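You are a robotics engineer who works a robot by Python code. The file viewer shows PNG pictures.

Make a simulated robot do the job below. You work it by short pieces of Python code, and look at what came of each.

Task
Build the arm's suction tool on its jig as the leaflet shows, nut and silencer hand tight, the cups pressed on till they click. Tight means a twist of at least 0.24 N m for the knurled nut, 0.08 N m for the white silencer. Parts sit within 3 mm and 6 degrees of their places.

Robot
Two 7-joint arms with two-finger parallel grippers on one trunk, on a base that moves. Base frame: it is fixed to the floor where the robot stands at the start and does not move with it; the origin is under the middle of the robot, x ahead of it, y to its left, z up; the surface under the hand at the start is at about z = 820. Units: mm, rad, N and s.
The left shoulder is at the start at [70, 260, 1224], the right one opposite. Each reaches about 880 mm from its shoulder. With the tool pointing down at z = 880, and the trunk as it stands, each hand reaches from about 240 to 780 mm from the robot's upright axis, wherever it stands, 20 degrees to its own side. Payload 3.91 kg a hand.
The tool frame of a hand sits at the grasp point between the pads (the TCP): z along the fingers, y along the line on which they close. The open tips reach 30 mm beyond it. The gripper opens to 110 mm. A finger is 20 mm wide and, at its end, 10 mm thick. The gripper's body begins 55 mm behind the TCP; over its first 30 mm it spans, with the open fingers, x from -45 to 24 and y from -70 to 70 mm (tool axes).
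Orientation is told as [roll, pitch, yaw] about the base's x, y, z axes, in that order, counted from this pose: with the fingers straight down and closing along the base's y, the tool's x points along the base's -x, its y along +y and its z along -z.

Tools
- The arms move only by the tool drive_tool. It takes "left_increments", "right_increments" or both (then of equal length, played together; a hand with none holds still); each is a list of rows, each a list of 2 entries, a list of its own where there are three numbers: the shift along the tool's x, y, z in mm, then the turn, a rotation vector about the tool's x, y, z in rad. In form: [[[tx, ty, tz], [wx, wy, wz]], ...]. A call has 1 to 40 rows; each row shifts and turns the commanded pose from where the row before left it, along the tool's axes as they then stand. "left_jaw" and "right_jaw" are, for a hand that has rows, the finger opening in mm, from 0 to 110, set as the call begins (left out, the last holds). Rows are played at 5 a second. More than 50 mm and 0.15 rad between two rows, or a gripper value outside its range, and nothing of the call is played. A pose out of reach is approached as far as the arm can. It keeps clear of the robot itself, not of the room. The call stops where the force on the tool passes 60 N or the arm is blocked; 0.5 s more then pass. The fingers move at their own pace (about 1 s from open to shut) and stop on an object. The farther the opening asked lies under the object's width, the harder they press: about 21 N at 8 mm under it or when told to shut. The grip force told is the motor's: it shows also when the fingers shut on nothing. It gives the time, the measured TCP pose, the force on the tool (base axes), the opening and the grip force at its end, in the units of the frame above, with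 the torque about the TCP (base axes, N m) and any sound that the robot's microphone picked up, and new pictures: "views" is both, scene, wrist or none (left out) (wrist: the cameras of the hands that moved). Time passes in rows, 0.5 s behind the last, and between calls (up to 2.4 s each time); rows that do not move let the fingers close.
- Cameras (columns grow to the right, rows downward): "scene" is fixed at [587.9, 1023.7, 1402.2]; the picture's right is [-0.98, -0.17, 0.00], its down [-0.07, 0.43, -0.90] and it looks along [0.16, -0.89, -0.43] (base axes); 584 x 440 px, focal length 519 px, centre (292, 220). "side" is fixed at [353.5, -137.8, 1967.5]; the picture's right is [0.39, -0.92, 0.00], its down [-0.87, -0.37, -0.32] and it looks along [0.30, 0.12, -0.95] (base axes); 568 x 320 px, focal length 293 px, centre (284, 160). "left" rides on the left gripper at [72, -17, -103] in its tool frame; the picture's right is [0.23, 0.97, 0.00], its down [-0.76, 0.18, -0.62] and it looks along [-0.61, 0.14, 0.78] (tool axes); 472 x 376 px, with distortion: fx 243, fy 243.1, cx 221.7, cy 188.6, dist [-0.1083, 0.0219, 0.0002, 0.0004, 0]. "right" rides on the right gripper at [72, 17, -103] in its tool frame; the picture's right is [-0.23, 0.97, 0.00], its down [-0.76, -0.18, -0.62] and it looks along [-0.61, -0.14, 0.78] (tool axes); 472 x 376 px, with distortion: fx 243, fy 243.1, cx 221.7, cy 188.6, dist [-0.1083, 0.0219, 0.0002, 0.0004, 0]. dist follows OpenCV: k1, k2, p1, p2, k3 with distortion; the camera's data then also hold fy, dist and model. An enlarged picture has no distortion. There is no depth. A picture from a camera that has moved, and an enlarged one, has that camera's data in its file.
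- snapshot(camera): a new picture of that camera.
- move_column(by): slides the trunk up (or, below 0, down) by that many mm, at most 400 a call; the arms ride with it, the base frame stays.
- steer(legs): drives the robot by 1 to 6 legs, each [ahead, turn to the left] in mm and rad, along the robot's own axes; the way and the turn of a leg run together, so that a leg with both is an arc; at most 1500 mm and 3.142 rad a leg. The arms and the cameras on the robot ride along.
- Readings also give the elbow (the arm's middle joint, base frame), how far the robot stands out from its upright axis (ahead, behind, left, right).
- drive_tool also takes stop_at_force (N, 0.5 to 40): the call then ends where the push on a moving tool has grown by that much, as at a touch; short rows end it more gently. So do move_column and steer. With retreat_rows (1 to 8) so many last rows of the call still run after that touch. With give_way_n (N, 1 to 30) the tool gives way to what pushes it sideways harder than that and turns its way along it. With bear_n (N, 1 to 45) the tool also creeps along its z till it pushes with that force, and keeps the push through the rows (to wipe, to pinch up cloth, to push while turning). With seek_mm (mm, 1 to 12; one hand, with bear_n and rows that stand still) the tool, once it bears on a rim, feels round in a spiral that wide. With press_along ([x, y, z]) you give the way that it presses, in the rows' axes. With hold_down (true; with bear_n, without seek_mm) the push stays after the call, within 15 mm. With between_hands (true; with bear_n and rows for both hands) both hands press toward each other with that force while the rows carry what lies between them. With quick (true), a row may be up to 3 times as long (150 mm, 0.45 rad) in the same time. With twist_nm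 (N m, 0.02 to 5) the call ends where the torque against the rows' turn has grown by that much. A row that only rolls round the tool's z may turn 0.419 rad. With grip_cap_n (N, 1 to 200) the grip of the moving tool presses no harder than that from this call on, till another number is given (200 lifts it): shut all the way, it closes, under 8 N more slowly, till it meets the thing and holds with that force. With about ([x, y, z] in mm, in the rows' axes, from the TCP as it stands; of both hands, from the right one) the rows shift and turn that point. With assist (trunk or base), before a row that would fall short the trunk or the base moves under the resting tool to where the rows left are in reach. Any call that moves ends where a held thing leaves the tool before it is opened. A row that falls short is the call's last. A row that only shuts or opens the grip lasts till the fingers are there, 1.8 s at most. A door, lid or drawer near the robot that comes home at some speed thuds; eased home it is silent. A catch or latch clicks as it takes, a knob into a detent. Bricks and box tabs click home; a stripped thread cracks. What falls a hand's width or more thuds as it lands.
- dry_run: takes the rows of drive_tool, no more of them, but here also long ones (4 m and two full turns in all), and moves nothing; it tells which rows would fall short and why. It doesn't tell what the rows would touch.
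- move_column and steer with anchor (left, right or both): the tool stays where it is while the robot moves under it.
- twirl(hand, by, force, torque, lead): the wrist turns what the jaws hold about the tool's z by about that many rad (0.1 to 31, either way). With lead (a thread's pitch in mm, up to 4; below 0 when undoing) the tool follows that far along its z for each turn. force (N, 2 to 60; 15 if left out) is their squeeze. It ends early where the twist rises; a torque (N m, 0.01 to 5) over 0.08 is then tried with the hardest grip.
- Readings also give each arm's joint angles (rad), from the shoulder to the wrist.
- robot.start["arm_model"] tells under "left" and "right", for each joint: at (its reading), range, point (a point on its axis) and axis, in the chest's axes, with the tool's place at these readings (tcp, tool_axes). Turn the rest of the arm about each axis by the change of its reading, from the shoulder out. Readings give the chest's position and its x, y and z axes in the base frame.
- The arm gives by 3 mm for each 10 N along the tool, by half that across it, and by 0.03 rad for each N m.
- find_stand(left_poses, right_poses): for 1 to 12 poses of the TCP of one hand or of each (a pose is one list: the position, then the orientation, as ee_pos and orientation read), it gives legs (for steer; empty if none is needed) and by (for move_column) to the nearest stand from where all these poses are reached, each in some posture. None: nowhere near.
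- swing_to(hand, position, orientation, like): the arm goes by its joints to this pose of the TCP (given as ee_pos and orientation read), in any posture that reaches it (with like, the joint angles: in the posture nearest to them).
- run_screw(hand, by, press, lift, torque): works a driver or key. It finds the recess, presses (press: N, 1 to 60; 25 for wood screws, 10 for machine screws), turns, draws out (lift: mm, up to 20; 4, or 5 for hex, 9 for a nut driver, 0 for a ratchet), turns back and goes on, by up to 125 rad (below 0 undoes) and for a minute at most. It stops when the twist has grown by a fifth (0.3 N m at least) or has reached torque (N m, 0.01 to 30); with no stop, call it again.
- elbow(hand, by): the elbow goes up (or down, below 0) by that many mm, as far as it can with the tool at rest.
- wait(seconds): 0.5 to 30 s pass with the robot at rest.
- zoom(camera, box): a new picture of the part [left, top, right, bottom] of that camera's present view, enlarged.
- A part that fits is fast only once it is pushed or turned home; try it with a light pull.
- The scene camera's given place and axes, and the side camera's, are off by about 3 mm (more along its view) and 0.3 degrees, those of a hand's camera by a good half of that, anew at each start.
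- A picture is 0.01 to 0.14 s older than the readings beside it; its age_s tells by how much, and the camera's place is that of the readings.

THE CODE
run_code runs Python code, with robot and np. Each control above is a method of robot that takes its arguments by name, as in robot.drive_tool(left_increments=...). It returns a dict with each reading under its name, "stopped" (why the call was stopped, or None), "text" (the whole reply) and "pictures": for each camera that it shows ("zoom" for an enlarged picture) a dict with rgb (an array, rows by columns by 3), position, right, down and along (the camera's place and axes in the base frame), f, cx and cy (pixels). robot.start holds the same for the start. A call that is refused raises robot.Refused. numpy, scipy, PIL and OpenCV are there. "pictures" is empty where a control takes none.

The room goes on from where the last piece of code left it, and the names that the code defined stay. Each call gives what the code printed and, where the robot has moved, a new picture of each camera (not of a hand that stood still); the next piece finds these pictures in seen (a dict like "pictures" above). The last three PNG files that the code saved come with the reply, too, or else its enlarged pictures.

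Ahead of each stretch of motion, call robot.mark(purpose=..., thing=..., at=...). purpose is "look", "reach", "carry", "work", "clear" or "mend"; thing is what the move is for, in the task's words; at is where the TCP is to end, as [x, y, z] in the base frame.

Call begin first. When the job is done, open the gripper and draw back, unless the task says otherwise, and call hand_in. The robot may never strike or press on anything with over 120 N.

Request:
begin()

```text
The code runs in /workdir/runs/start0.
time: 0.0
left_ee_pos: [578.6, 55.5, 1215.3]
left_orientation: [0.0, 0.0, -0.001]
left_wrist_force: [0.7, 0.0, 0.1]
left_torque: [0.01, -0.03, 0.0]
left_finger_gap: 110.2
left_grasp_force: 0.1
left_joint angles: [2.253, -0.105, -2.115, 1.03, -1.459, 0.885, 2.56]
left_elbow: [369.0, 194.0, 1445.6]
right_ee_pos: [421.3, -332.5, 1179.0]
right_orientation: [0.001, 0.0, 0.001]
right_wrist_force: [-0.2, -1.0, 0.4]
right_torque: [-0.02, -0.01, 0.01]
right_finger_gap: 110.1
right_grasp_force: 0.0
right_joint angles: [-0.356, 2.56, 0.494, 2.138, -0.918, 0.679, 2.813]
right_elbow: [209.2, -456.4, 1518.3]
trunk travel left (down, up): [-734.0, 206.0]
robot x, y, heading: [2.8, -0.1, -0.004]
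stands out: [634.0, 284.0, 323.0, 535.0]
chest position: [-0.2, 0.2, 1224.2]
chest axes: [[1.0, 0.0, -0.0002], [0.0, 1.0, 0.0002], [0.0002, -0.0002, 1.0]]
at 0 s; pictures: scene, right, left, side
```

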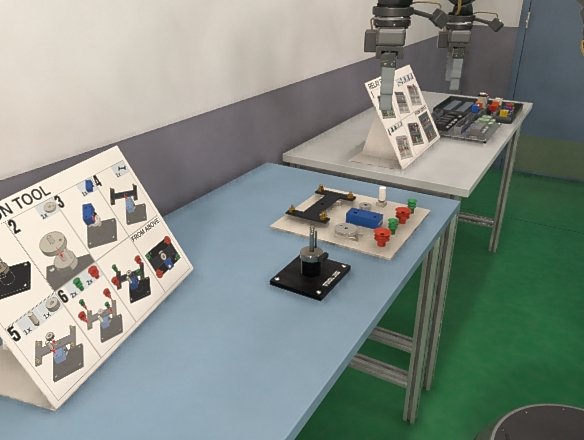

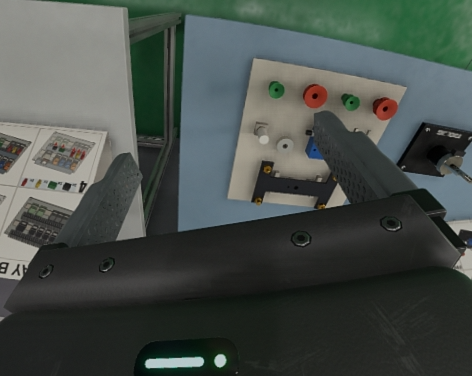

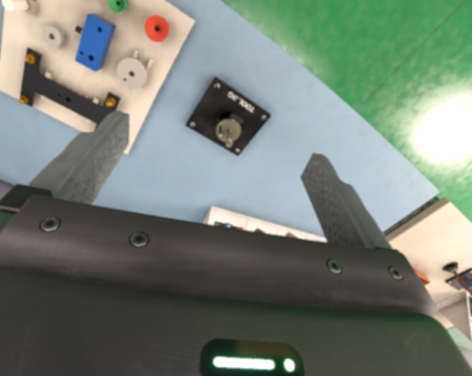

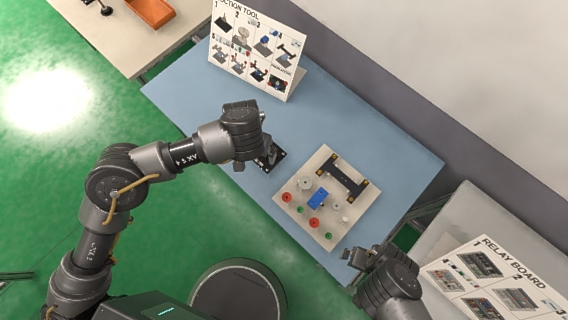

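```python
print(robot.start.keys())
print(robot.start['arm_model'])
r=robot.zoom(camera='scene',box=[0,140,200,290])
print(r['text']); print({k:(v if k!='rgb' else v.shape) for k,v in r['pictures']['zoom'].items()})
r=robot.zoom(camera='scene',box=[0,250,200,410])
r=robot.zoom(camera='side',box=[200,0,320,105])
```

```text
dict_keys(['stopped', 'text', 'time', 'left_ee_pos', 'left_orientation', 'left_wrist_force', 'left_torque', 'left_finger_gap', 'left_grasp_force', 'left_joint angles', 'left_elbow', 'right_ee_pos', 'right_orientation', 'right_wrist_force', 'right_torque', 'right_finger_gap', 'right_grasp_force', 'right_joint angles', 'right_elbow', 'trunk travel left (down, up)', 'robot x, y, heading', 'stands out', 'chest position', 'chest axes', 'pictures', 'arm_model'])
{'left': {'at': [2.25322, -0.10542, -2.11499, 1.02957, -1.45997, 0.88488, 2.55987], 'range': [[-1.15192, 2.96706], [-0.40143, 2.56563], [-2.56563, 2.56563], [0.03491, 2.51327], [-1.46608, 1.46608], [-2.00713, 2.00713], [-3.00197, 3.00197]], 'point': [[69.8, 188.0, 0.1], [69.8, 260.3, 0.0], [157.4, 248.4, 71.3], [369.7, 194.2, 223.2], [529.5, 23.1, 231.0], [579.6, 56.1, 181.9], [579.6, 56.1, 126.9]], 'axis': [[0.0, -1.0, 0.0002], [-0.6308, 0.0001, 0.776], [-0.7716, 0.1052, -0.6273], [0.582, 0.5148, -0.6295], [-0.5291, -0.3481, -0.7738], [-0.5494, 0.8356, -0.0003], [-0.0002, 0.0002, 1.0]], 'slides': [False, False, False, False, False, False, False], 'tcp': [579.6, 56.0, -8.1], 'tool_axes': [[-1.0, 0.0, -0.0002], [0.0, 1.0, -0.0002], [0.0002, -0.0002, -1.0]]}, 'right': {'at': [-0.35535, 2.56005, 0.4941, 2.13768, -0.91787, 0.67841, 2.81417], 'range': [[-1.15192, 2.96706], [-0.40143, 2.56563], [-2.56563, 2.56563], [0.03491, 2.51327], [-1.46608, 1.46608], [-2.00713, 2.00713], [-3.00197, 3.00197]], 'point':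 [[69.8, -187.6, 0.1], [69.8, -260.0, 0.1], [102.8, -322.3, 89.1], [208.1, -455.5, 294.7], [374.1, -317.2, 204.4], [420.2, -332.9, 144.0], [420.2, -332.9, 89.0]], 'axis': [[0.0, -1.0, 0.0002], [-0.9376, 0.0001, 0.3477], [0.2905, -0.5492, 0.7835], [-0.2765, 0.7357, 0.6183], [0.737, -0.2505, 0.6277], [0.3218, 0.9468, 0.0], [0.0002, -0.0001, -1.0]], 'slides': [False, False, False, False, False, False, False], 'tcp': [420.2, -332.9, -46.0], 'tool_axes': [[-1.0, 0.0002, -0.0002], [0.0002, 1.0, -0.0001], [0.0002, -0.0001, -1.0]]}}
2.92 times; it has an f, cx and cy of its own
{'position': array([ 587.9, 1023.7, 1402.2]), 'right': array([-0.9849, -0.1729,  0.    ]), 'down': array([-0.0748,  0.4259, -0.9017]), 'along': array([ 0.1559, -0.8881, -0.4325]), 'f': 1516.4, 'cx': 852.6, 'cy': 234.6, 'age_s': 0.092, 'rgb': (440, 584, 3)}
at 0 s; pictures: 002_zoom.png, 003_zoom.png, 004_zoom.png
```

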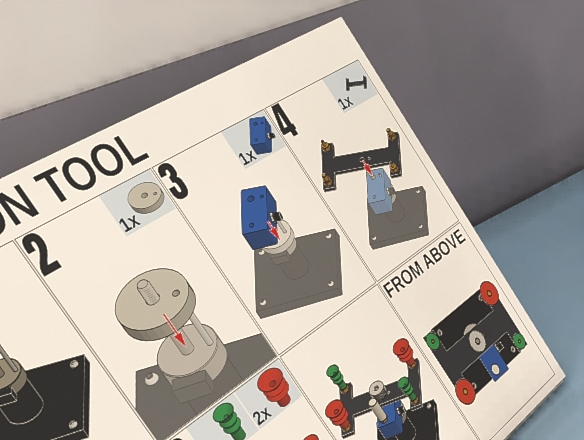

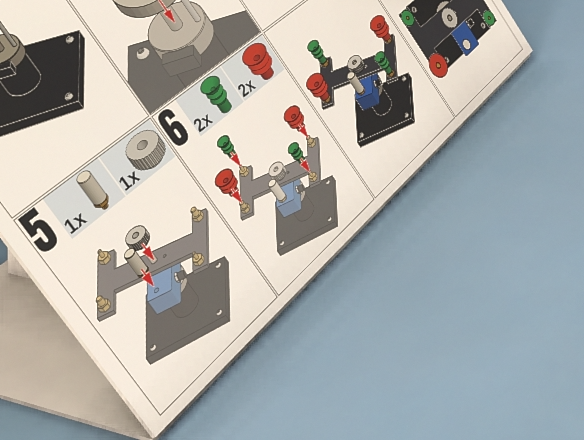

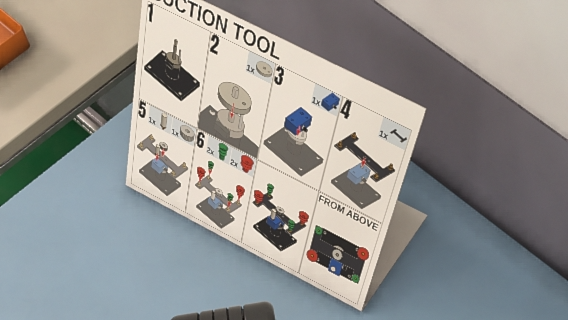

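```python
from PIL import Image
import cv2
def Z(cam,box,name=None,scale=1):
    r=robot.zoom(camera=cam,box=list(map(float,box)))
    p=r['pictures']['zoom']
    if name:
        im=Image.fromarray(p['rgb'])
        if scale!=1: im=im.resize((int(im.width*scale),int(im.height*scale)),Image.LANCZOS)
        im.save(name)
    return p
Z('scene',[10,215,110,290],'a.png',2)
Z('scene',[60,160,160,260],'b.png',2)
Z('scene',[110,225,200,305],'c.png',2)
```

```text
at 0 s; pictures: a.png, b.png, c.png
```

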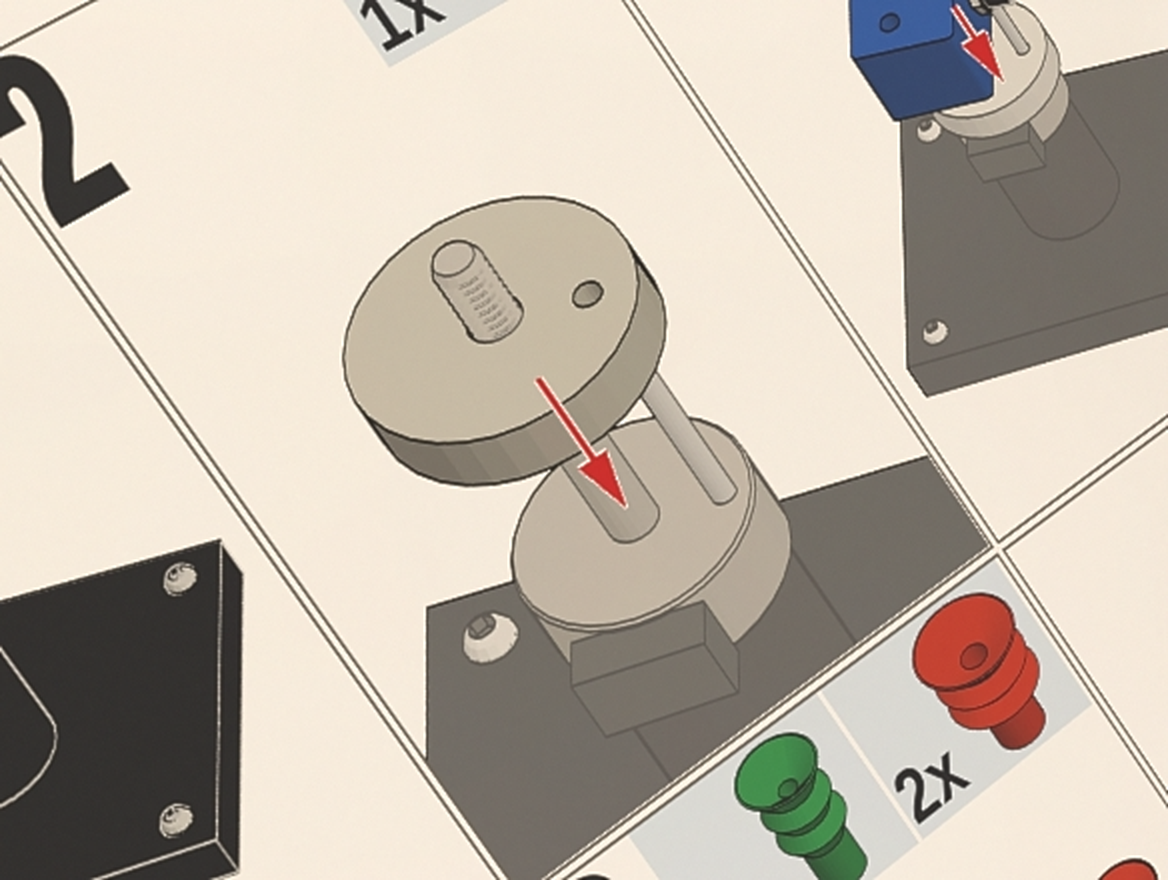

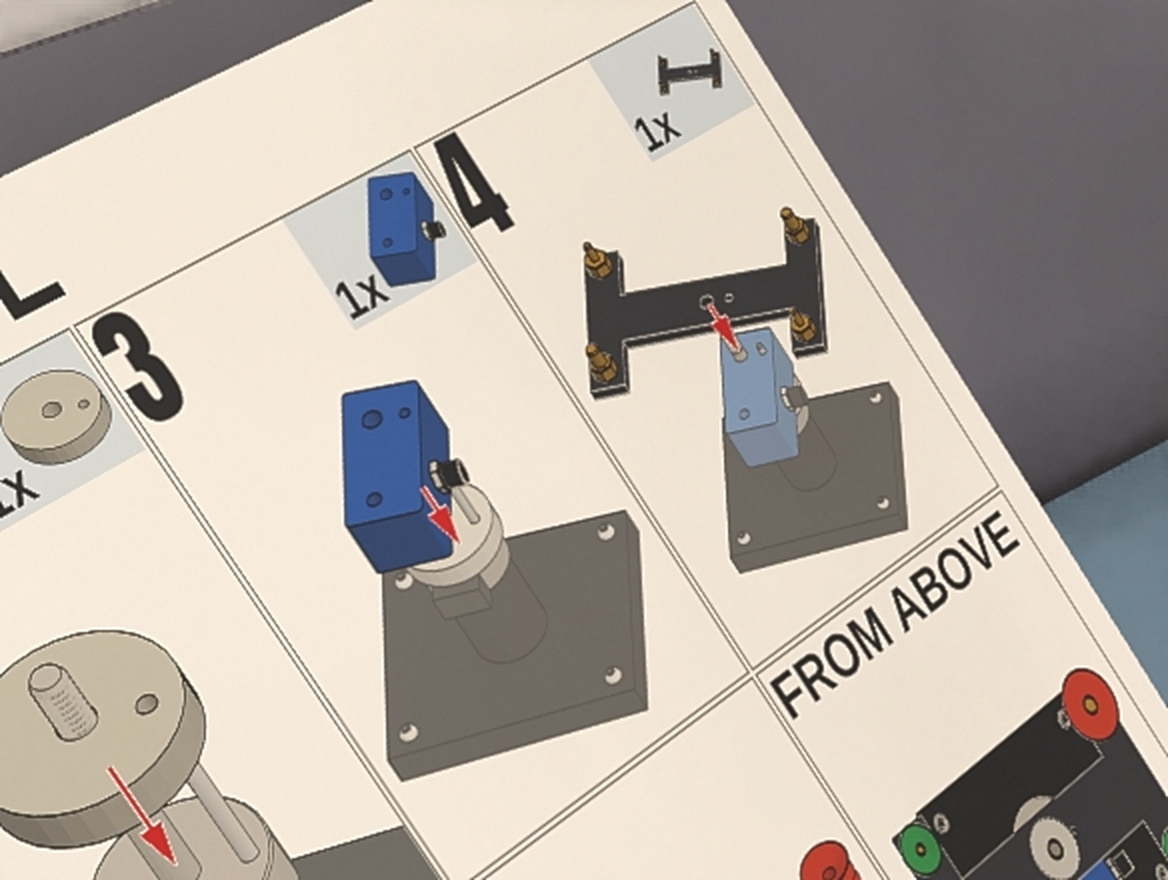

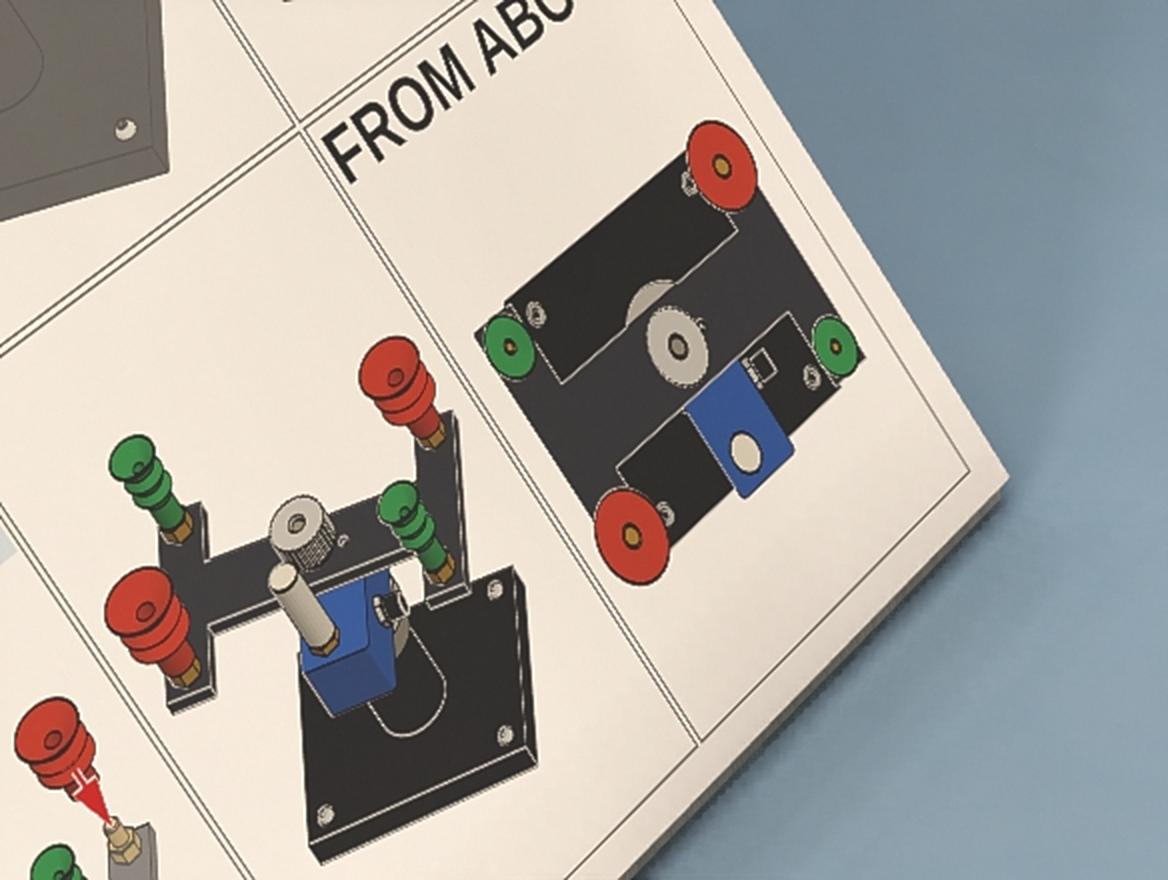

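```python
Z('scene',[5,295,105,385],'a.png',2)
Z('scene',[55,260,155,350],'b.png',2)
Z('side',[205,5,265,45],'c.png',2)
```

```text
at 0 s; pictures: a.png, b.png, c.png
```

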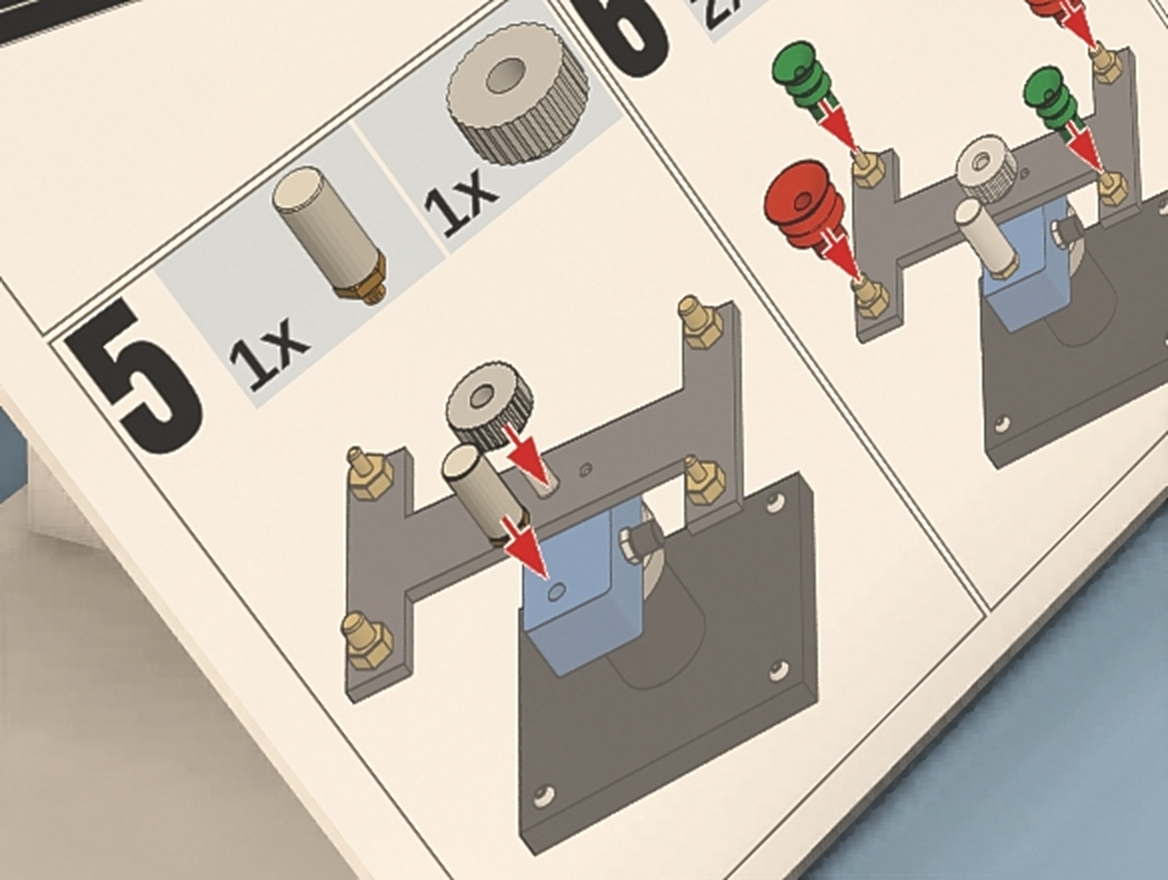

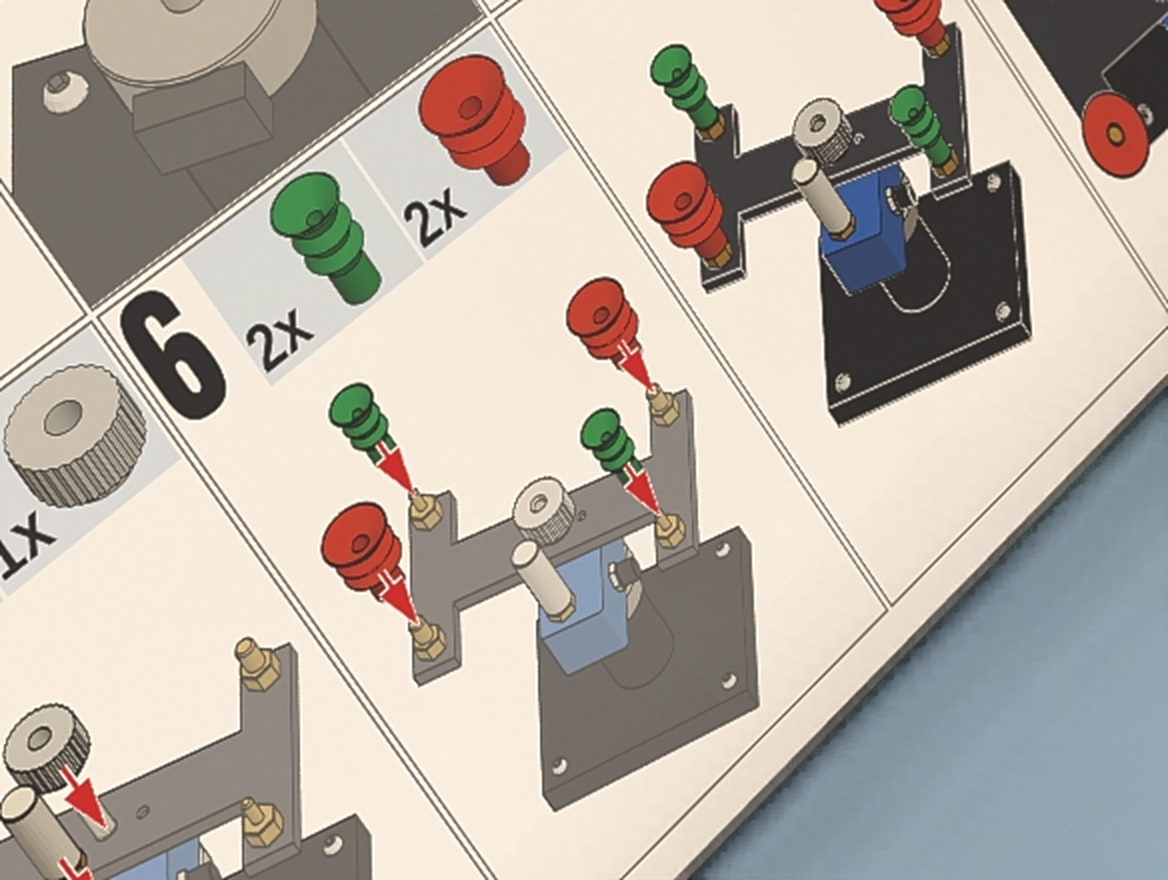

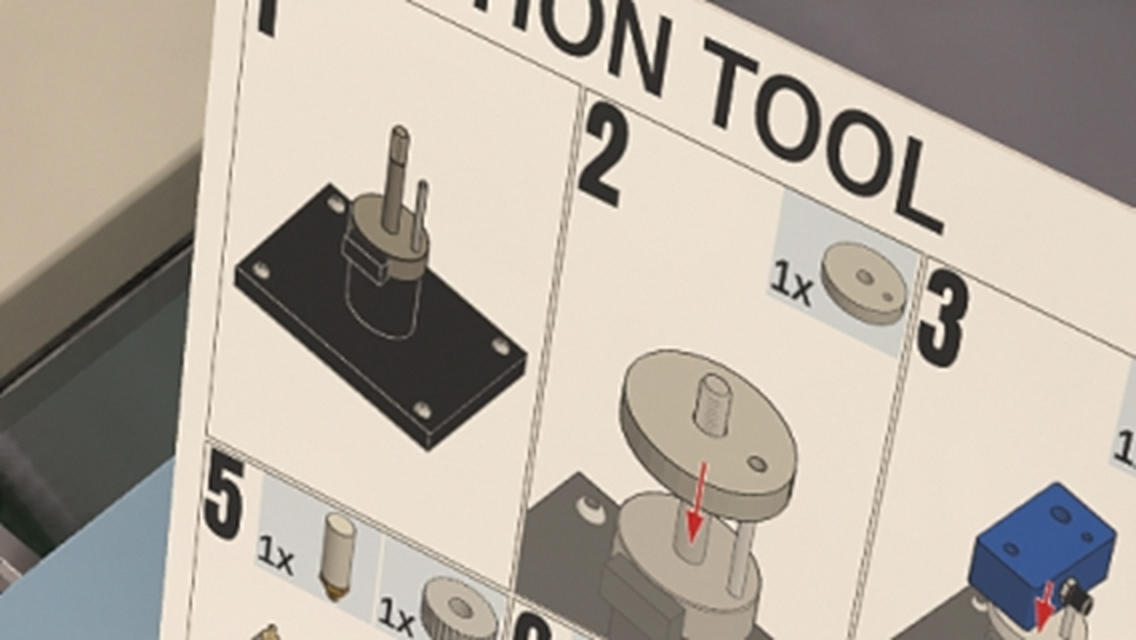

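```python
Z('scene',[265,215,365,305],'a.png',2)
Z('scene',[320,175,430,260],'b.png',2)
Z('side',[265,140,390,255],'c.png',2)
```

```text
at 0 s; pictures: a.png, b.png, c.png
```

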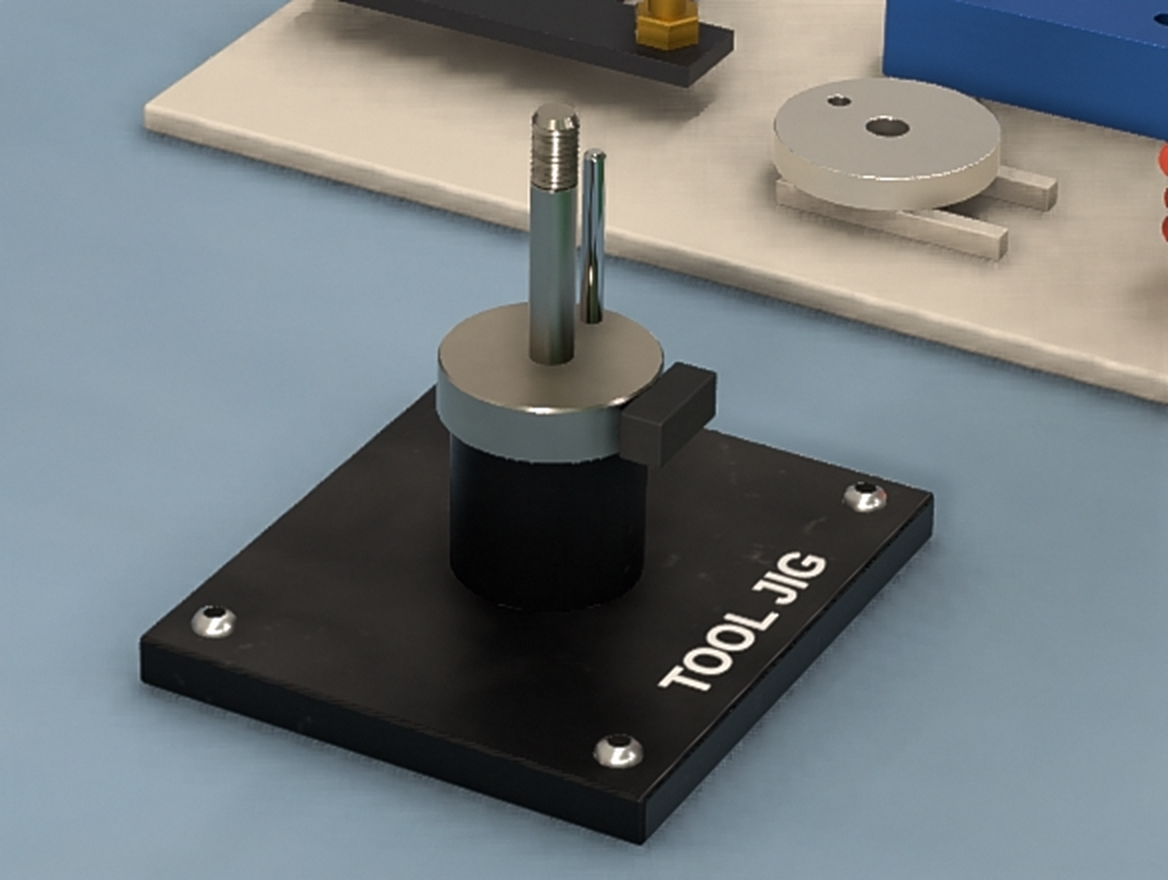

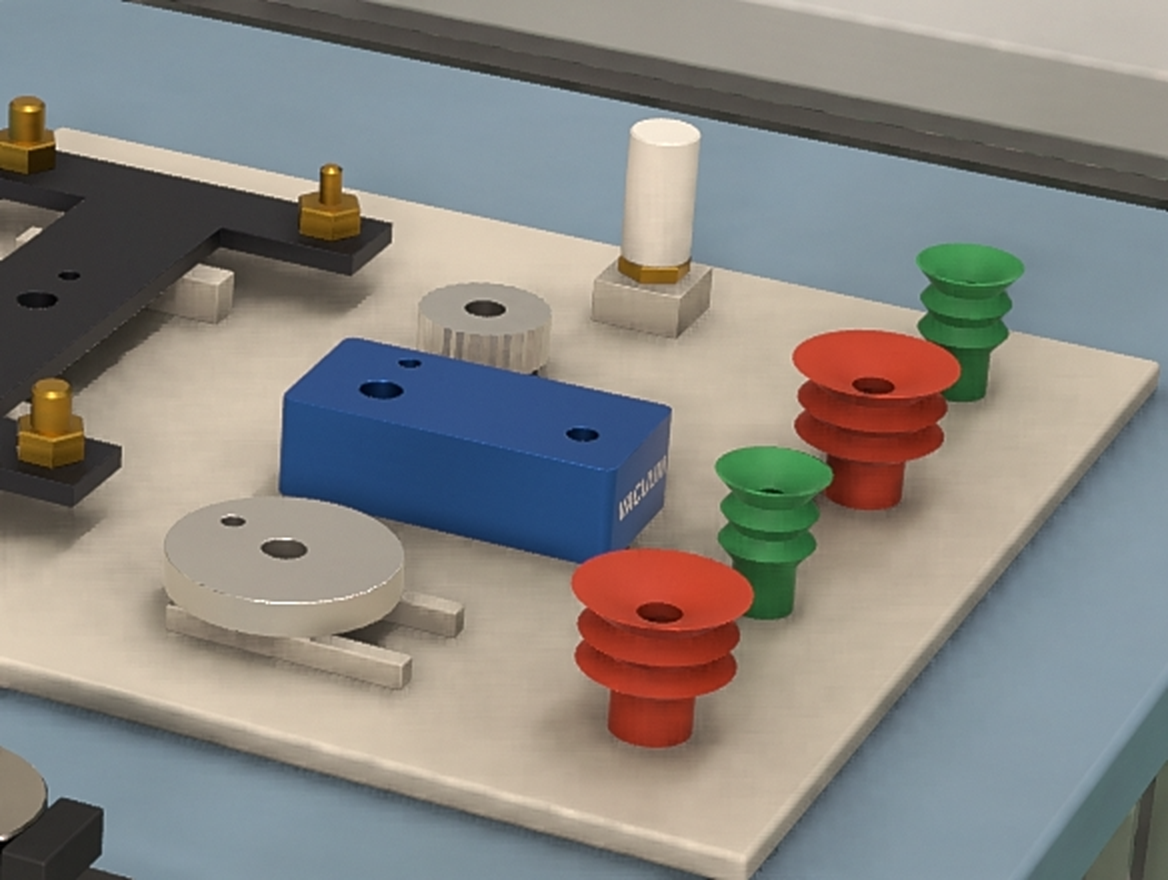

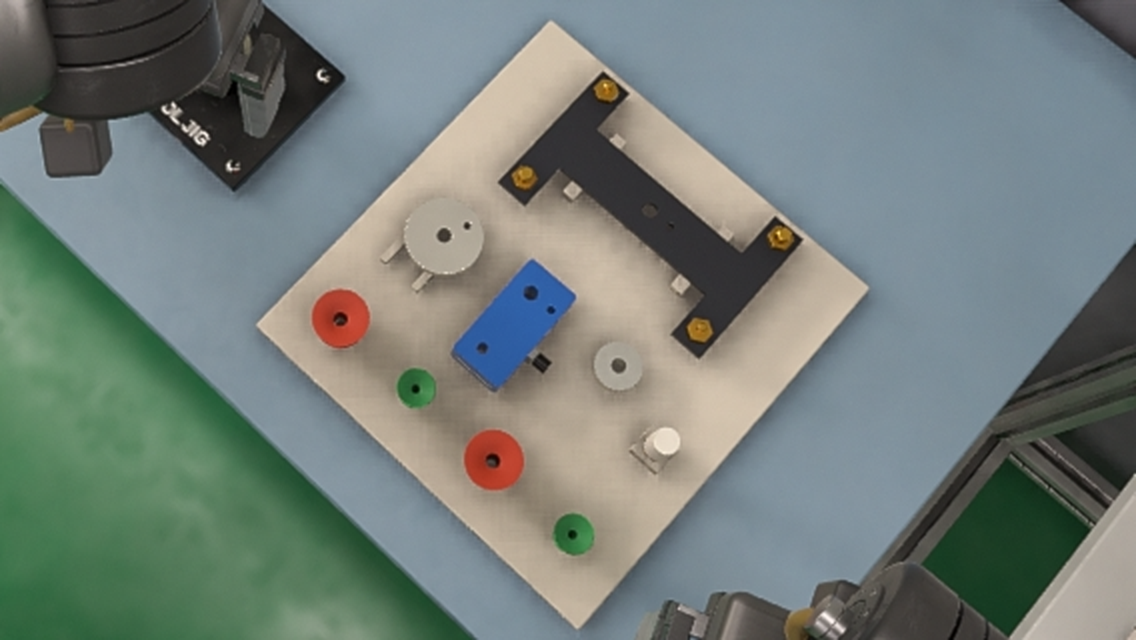

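```python
P={}
P['L_jig']=Z('left',[180,75,280,160],'a.png',2)
P['L_tray']=Z('left',[0,0,200,160],'b.png',2)
P['R_tray']=Z('right',[220,50,420,215],'c.png',2)
for k,p in P.items(): print(k,{k:(v if k!='rgb' else v.shape) for k,v in p.items()})
print({k:(v if k!='rgb' else v.shape) for k,v in robot.start['pictures']['left'].items()})
```

```text
L_jig {'position': array([ 507.3,   38.6, 1320.7]), 'right': array([-0.2268,  0.974 ,  0.0012]), 'down': array([0.7617, 0.1766, 0.6234]), 'along': array([ 0.607 ,  0.1423, -0.7818]), 'f': 1034.5, 'cx': 199.5, 'cy': 498.2, 'age_s': 0.081, 'rgb': (376, 472, 3)}
L_tray {'position': array([ 507.3,   38.6, 1320.7]), 'right': array([-0.2268,  0.974 ,  0.0012]), 'down': array([0.7617, 0.1766, 0.6234]), 'along': array([ 0.607 ,  0.1423, -0.7818]), 'f': 487.4, 'cx': 512.8, 'cy': 433.7, 'age_s': 0.081, 'rgb': (376, 472, 3)}
R_tray {'position': array([ 346.1, -315.9, 1281.1]), 'right': array([0.2247, 0.9744, 0.0017]), 'down': array([ 0.7619, -0.1768,  0.6232]), 'along': array([ 0.6076, -0.1388, -0.7821]), 'f': 501.9, 'cx': 10.5, 'cy': 317.7, 'age_s': 0.079, 'rgb': (376, 472, 3)}
{'position': array([ 507.3,   38.6, 1320.7]), 'right': array([-0.2268,  0.974 ,  0.0012]), 'down': array([0.7617, 0.1766, 0.6234]), 'along': array([ 0.607 ,  0.1423, -0.7818]), 'f': 243.0, 'cx': 221.7, 'cy': 188.6, 'fy': 243.1, 'dist': array([-0.1083,  0.0219,  0.0002,  0.0004,  0.    ]), 'model': 'radial', 'age_s': 0.081, 'rgb': (376, 472, 3)}
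at 0 s; pictures: a.png, b.png, c.png
```

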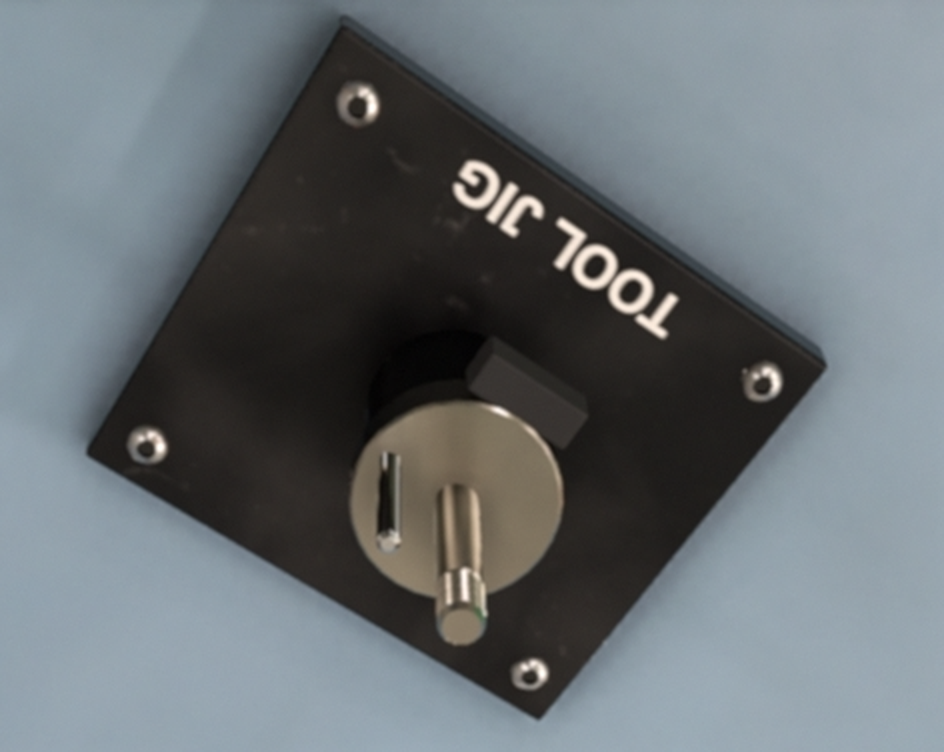

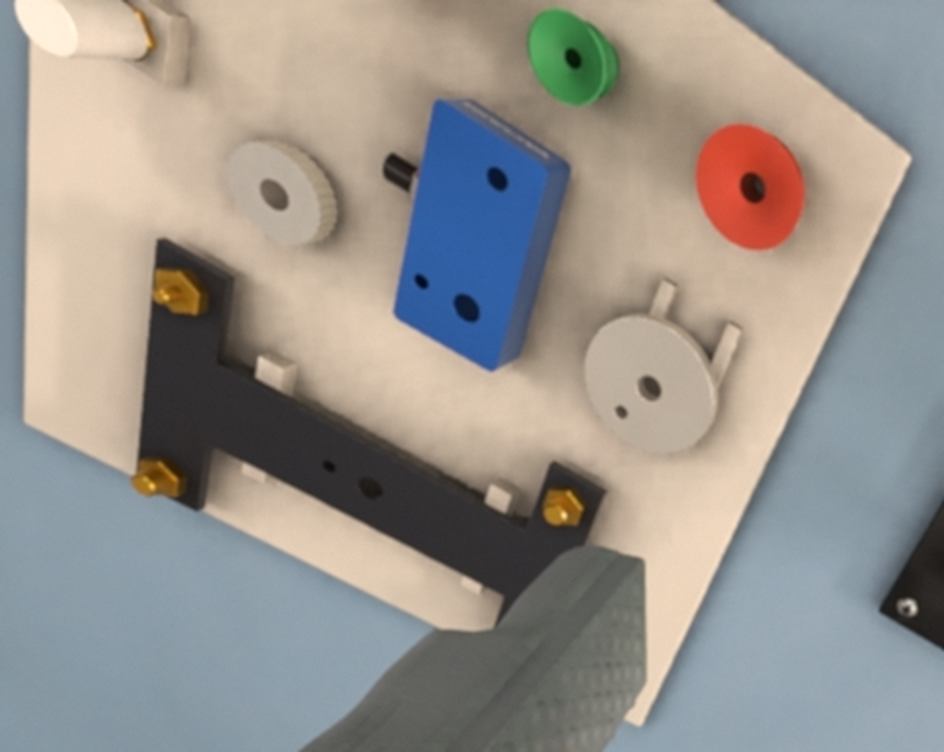

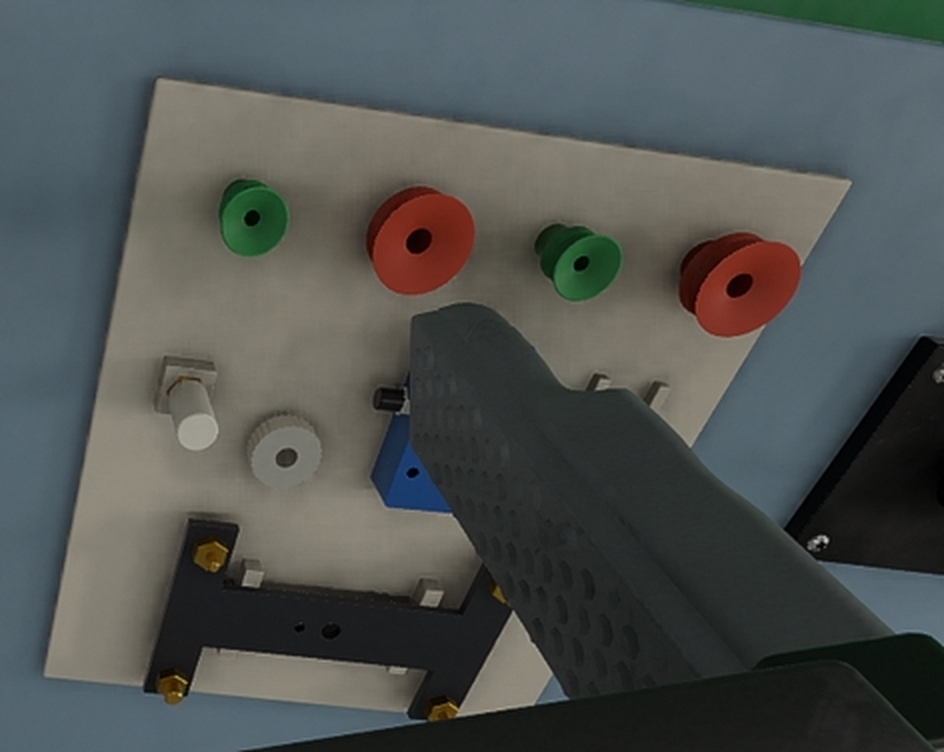

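```python
import pickle
from scipy.spatial.transform import Rotation as Rot
from scipy.optimize import least_squares
np.set_printoptions(precision=2,suppress=True,linewidth=160)
P['S_jig']=Z('scene',[265,215,365,305])
P['S_tray']=Z('scene',[320,175,430,260])
P['D_tray']=Z('side',[265,140,390,255])
def ray(p,u,v):
    d=p['right']*(u-p['cx'])/p['f']+p['down']*(v-p['cy'])/p['f']+p['along']
    return np.array(p['position'],float),d/np.linalg.norm(d)
def proj(p,X):
    X=np.asarray(X,float)-p['position']
    z=X@p['along']
    return np.stack([p['cx']+p['f']*(X@p['right'])/z,p['cy']+p['f']*(X@p['down'])/z],-1)
def onz(p,u,v,z):
    o,d=ray(p,u,v); return o+d*(z-o[2])/d[2]
def tri(obs,s=2):
    A=np.zeros((3,3));b=np.zeros(3);R=[]
    for k,u,v in obs:
        o,d=ray(P[k],u/s,v/s);M=np.eye(3)-np.outer(d,d);A+=M;b+=M@o;R.append((o,M))
    X=np.linalg.solve(A,b)
    return X,np.array([np.linalg.norm(M@(X-o)) for o,M in R])
O={
'disc_c':[('S_tray',284,548),('D_tray',444,235),('L_tray',649.5,387.5)],
'disc_h':[('S_tray',233,521),('D_tray',467.5,226),('L_tray',621.5,412)],
'blk_c':[('S_tray',381,389.5),('D_tray',531,293),('L_tray',467,307.5)],
'blk_h':[('S_tray',409.5,363.5),('D_tray',551,310),('L_tray',421.5,281.5),('R_tray',412.5,472)],
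'blk_s':[('S_tray',582.5,434),('D_tray',482.5,348),('L_tray',497.5,179)],
'nut':[('S_tray',485,309),('D_tray',619,365.5),('L_tray',274,195),('R_tray',286.5,457.5)],
'fr_c':[('S_tray',37,300),('D_tray',650,210.5),('L_tray',370.5,488),('R_tray',331,631)],
'fr_h':[('S_tray',69,275),('D_tray',670,225),('L_tray',329,466),('R_tray',299.5,627)],
'sil':[('S_tray',665,132),('D_tray',665,441),('R_tray',197.5,431.5)],
'tray_c1':[('S_tray',747,861),('D_tray',257,325),('L_tray',911,158),('R_tray',852,182)],
'stud':[('S_jig',556,111),('L_jig',461,624)],
'pin':[('S_jig',595,153),('L_jig',388,541)],
'j1':[('S_jig',866,488),('L_jig',358,106)],
'j2':[('S_jig',619,741),('L_jig',764,383)],
'j3':[('S_jig',213,612),('L_jig',530,677)],
}
for k,o in O.items(): print(k,*tri(o))
```

```text
disc_c [ 650.88 -102.85  842.28] [2.72 0.41 3.13]
disc_h [ 664.02 -115.69  841.87] [2.63 0.25 2.69]
blk_c [ 633.43 -174.47  851.91] [2.72 0.27 2.94]
blk_h [ 626.16 -188.8   853.65] [3.86 2.72 2.5  4.96]
blk_s [ 584.11 -157.22  852.22] [2.84 0.4  3.23]
nut [ 610.   -246.13  844.6 ] [3.75 2.72 2.79 5.03]
fr_c [ 723.51 -229.08  845.37] [3.29 2.54 2.3  4.62]
fr_h [ 717.57 -245.91  845.45] [3.01 2.95 2.79 5.04]
sil [ 568.47 -287.95  878.03] [3.47 2.02 4.27]
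tray_c1 [541.12  -1.36 828.27] [4.39 3.93 2.2  5.29]
stud [707.39  98.08 939.52] [2.35 2.35]
pin [701.12  81.08 921.97] [2.44 2.44]
j1 [641.7   60.09 834.87] [3.06 3.06]
j2 [681.9  169.92 835.73] [3.21 3.21]
j3 [772.6  136.22 835.53] [2.46 2.46]
at 0 s; pictures: 017_zoom.png, 018_zoom.png, 019_zoom.png
```

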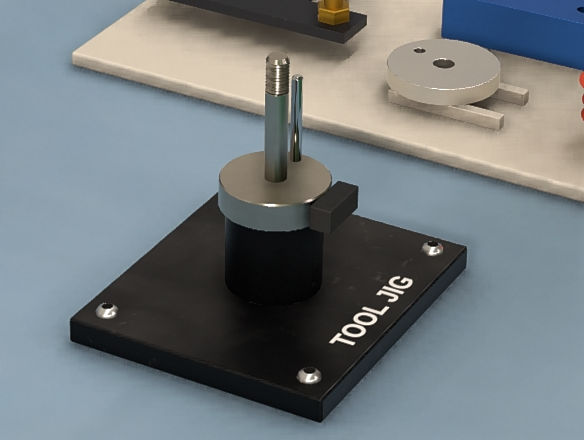

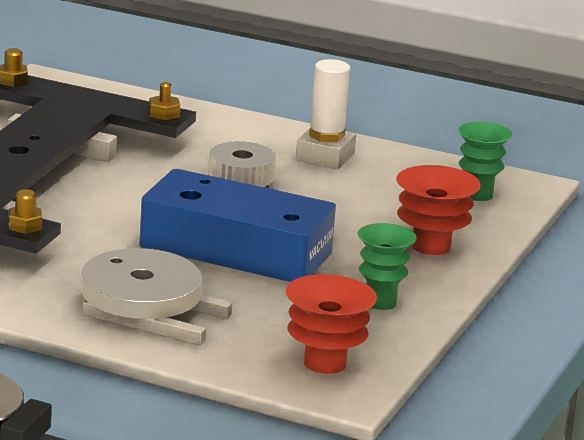

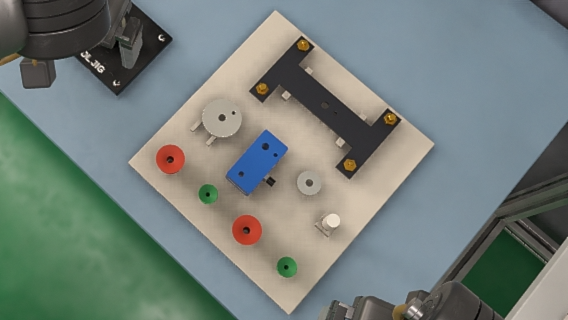

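```python
P['S0']=robot.start['pictures']['scene'];P['D0']=robot.start['pictures']['side']
for n,(k,u,v,z) in dict(tc1=('D0',140,89,820),tc2=('D0',347,287,820),tc3=('D0',445,162,820),tcs=('S0',461,201,820),base1=('D0',236,258,300),base2=('D0',188,305,300),base3=('D0',286,305,300)).items():
    print(n,onz(P[k],u,v,z))
print('leaflet2 top',tri([('S0',364,82),('D0',482,233)],1))
print('leaflet1 top',tri([('S0',117,145),('D0',307,35)],1))
print('leaflet1 bottom',tri([('S0',194,268),('D0',286,102)],1))
a=np.radians(-20.4)
poses=[[707,98,990,0,0,a],[707,98,915,0,0,a-1.15],[651,-103,865,0,0,a],[633,-178,865,0,0,a],[730,-205,865,0,0,a-1.571],[715,120,945,0,0,a-1.571],[610,-246,865,0,0,a],[568,-288,880,0,0,a],[490,-240,870,0,0,a],[565,-45,870,0,0,a],[770,150,980,0,0,a]]
print(robot.find_stand(left_poses=poses))
print(robot.find_stand(right_poses=poses))
Z('scene',[350,0,510,120],'a.png',2)
Z('scene',[330,200,584,440],'b.png',2)
Z('side',[20,80,420,320],'c.png',2)
```

```text
tc1 [769.42 742.25 820.  ]
tc2 [ 354.05 -384.29  820.  ]
tc3 [ 961.56 -602.03  820.  ]
tcs [ 351.98 -375.23  820.  ]
base1 [257.64 102.96 300.  ]
base2 [-45.2  230.14 300.  ]
base3 [ 151.19 -234.55  300.  ]
leaflet2 top (array([ 648.77, -643.86, 1087.45]), array([3.1, 3.1]))
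leaflet1 top (array([1111.11,   89.91, 1086.17]), array([1.04, 1.04]))
leaflet1 bottom (array([962.5 , 109.86, 824.4 ]), array([0.4, 0.4]))
{'stopped': None, 'text': 'legs: [[150.0, 0.0], [0.0, -0.524]]\nby: -200.0', 'legs': [[150.0, 0.0], [0.0, -0.524]], 'by': -200.0, 'pictures': {}}
{'stopped': None, 'text': 'legs: [[0.0, 0.785], [106.1, 0.0], [0.0, -0.262]]\nby: 0.0', 'legs': [[0.0, 0.785], [106.1, 0.0], [0.0, -0.262]], 'by': 0.0, 'pictures': {}}
at 0 s; pictures: scene, side, a.png, b.png, c.png
```

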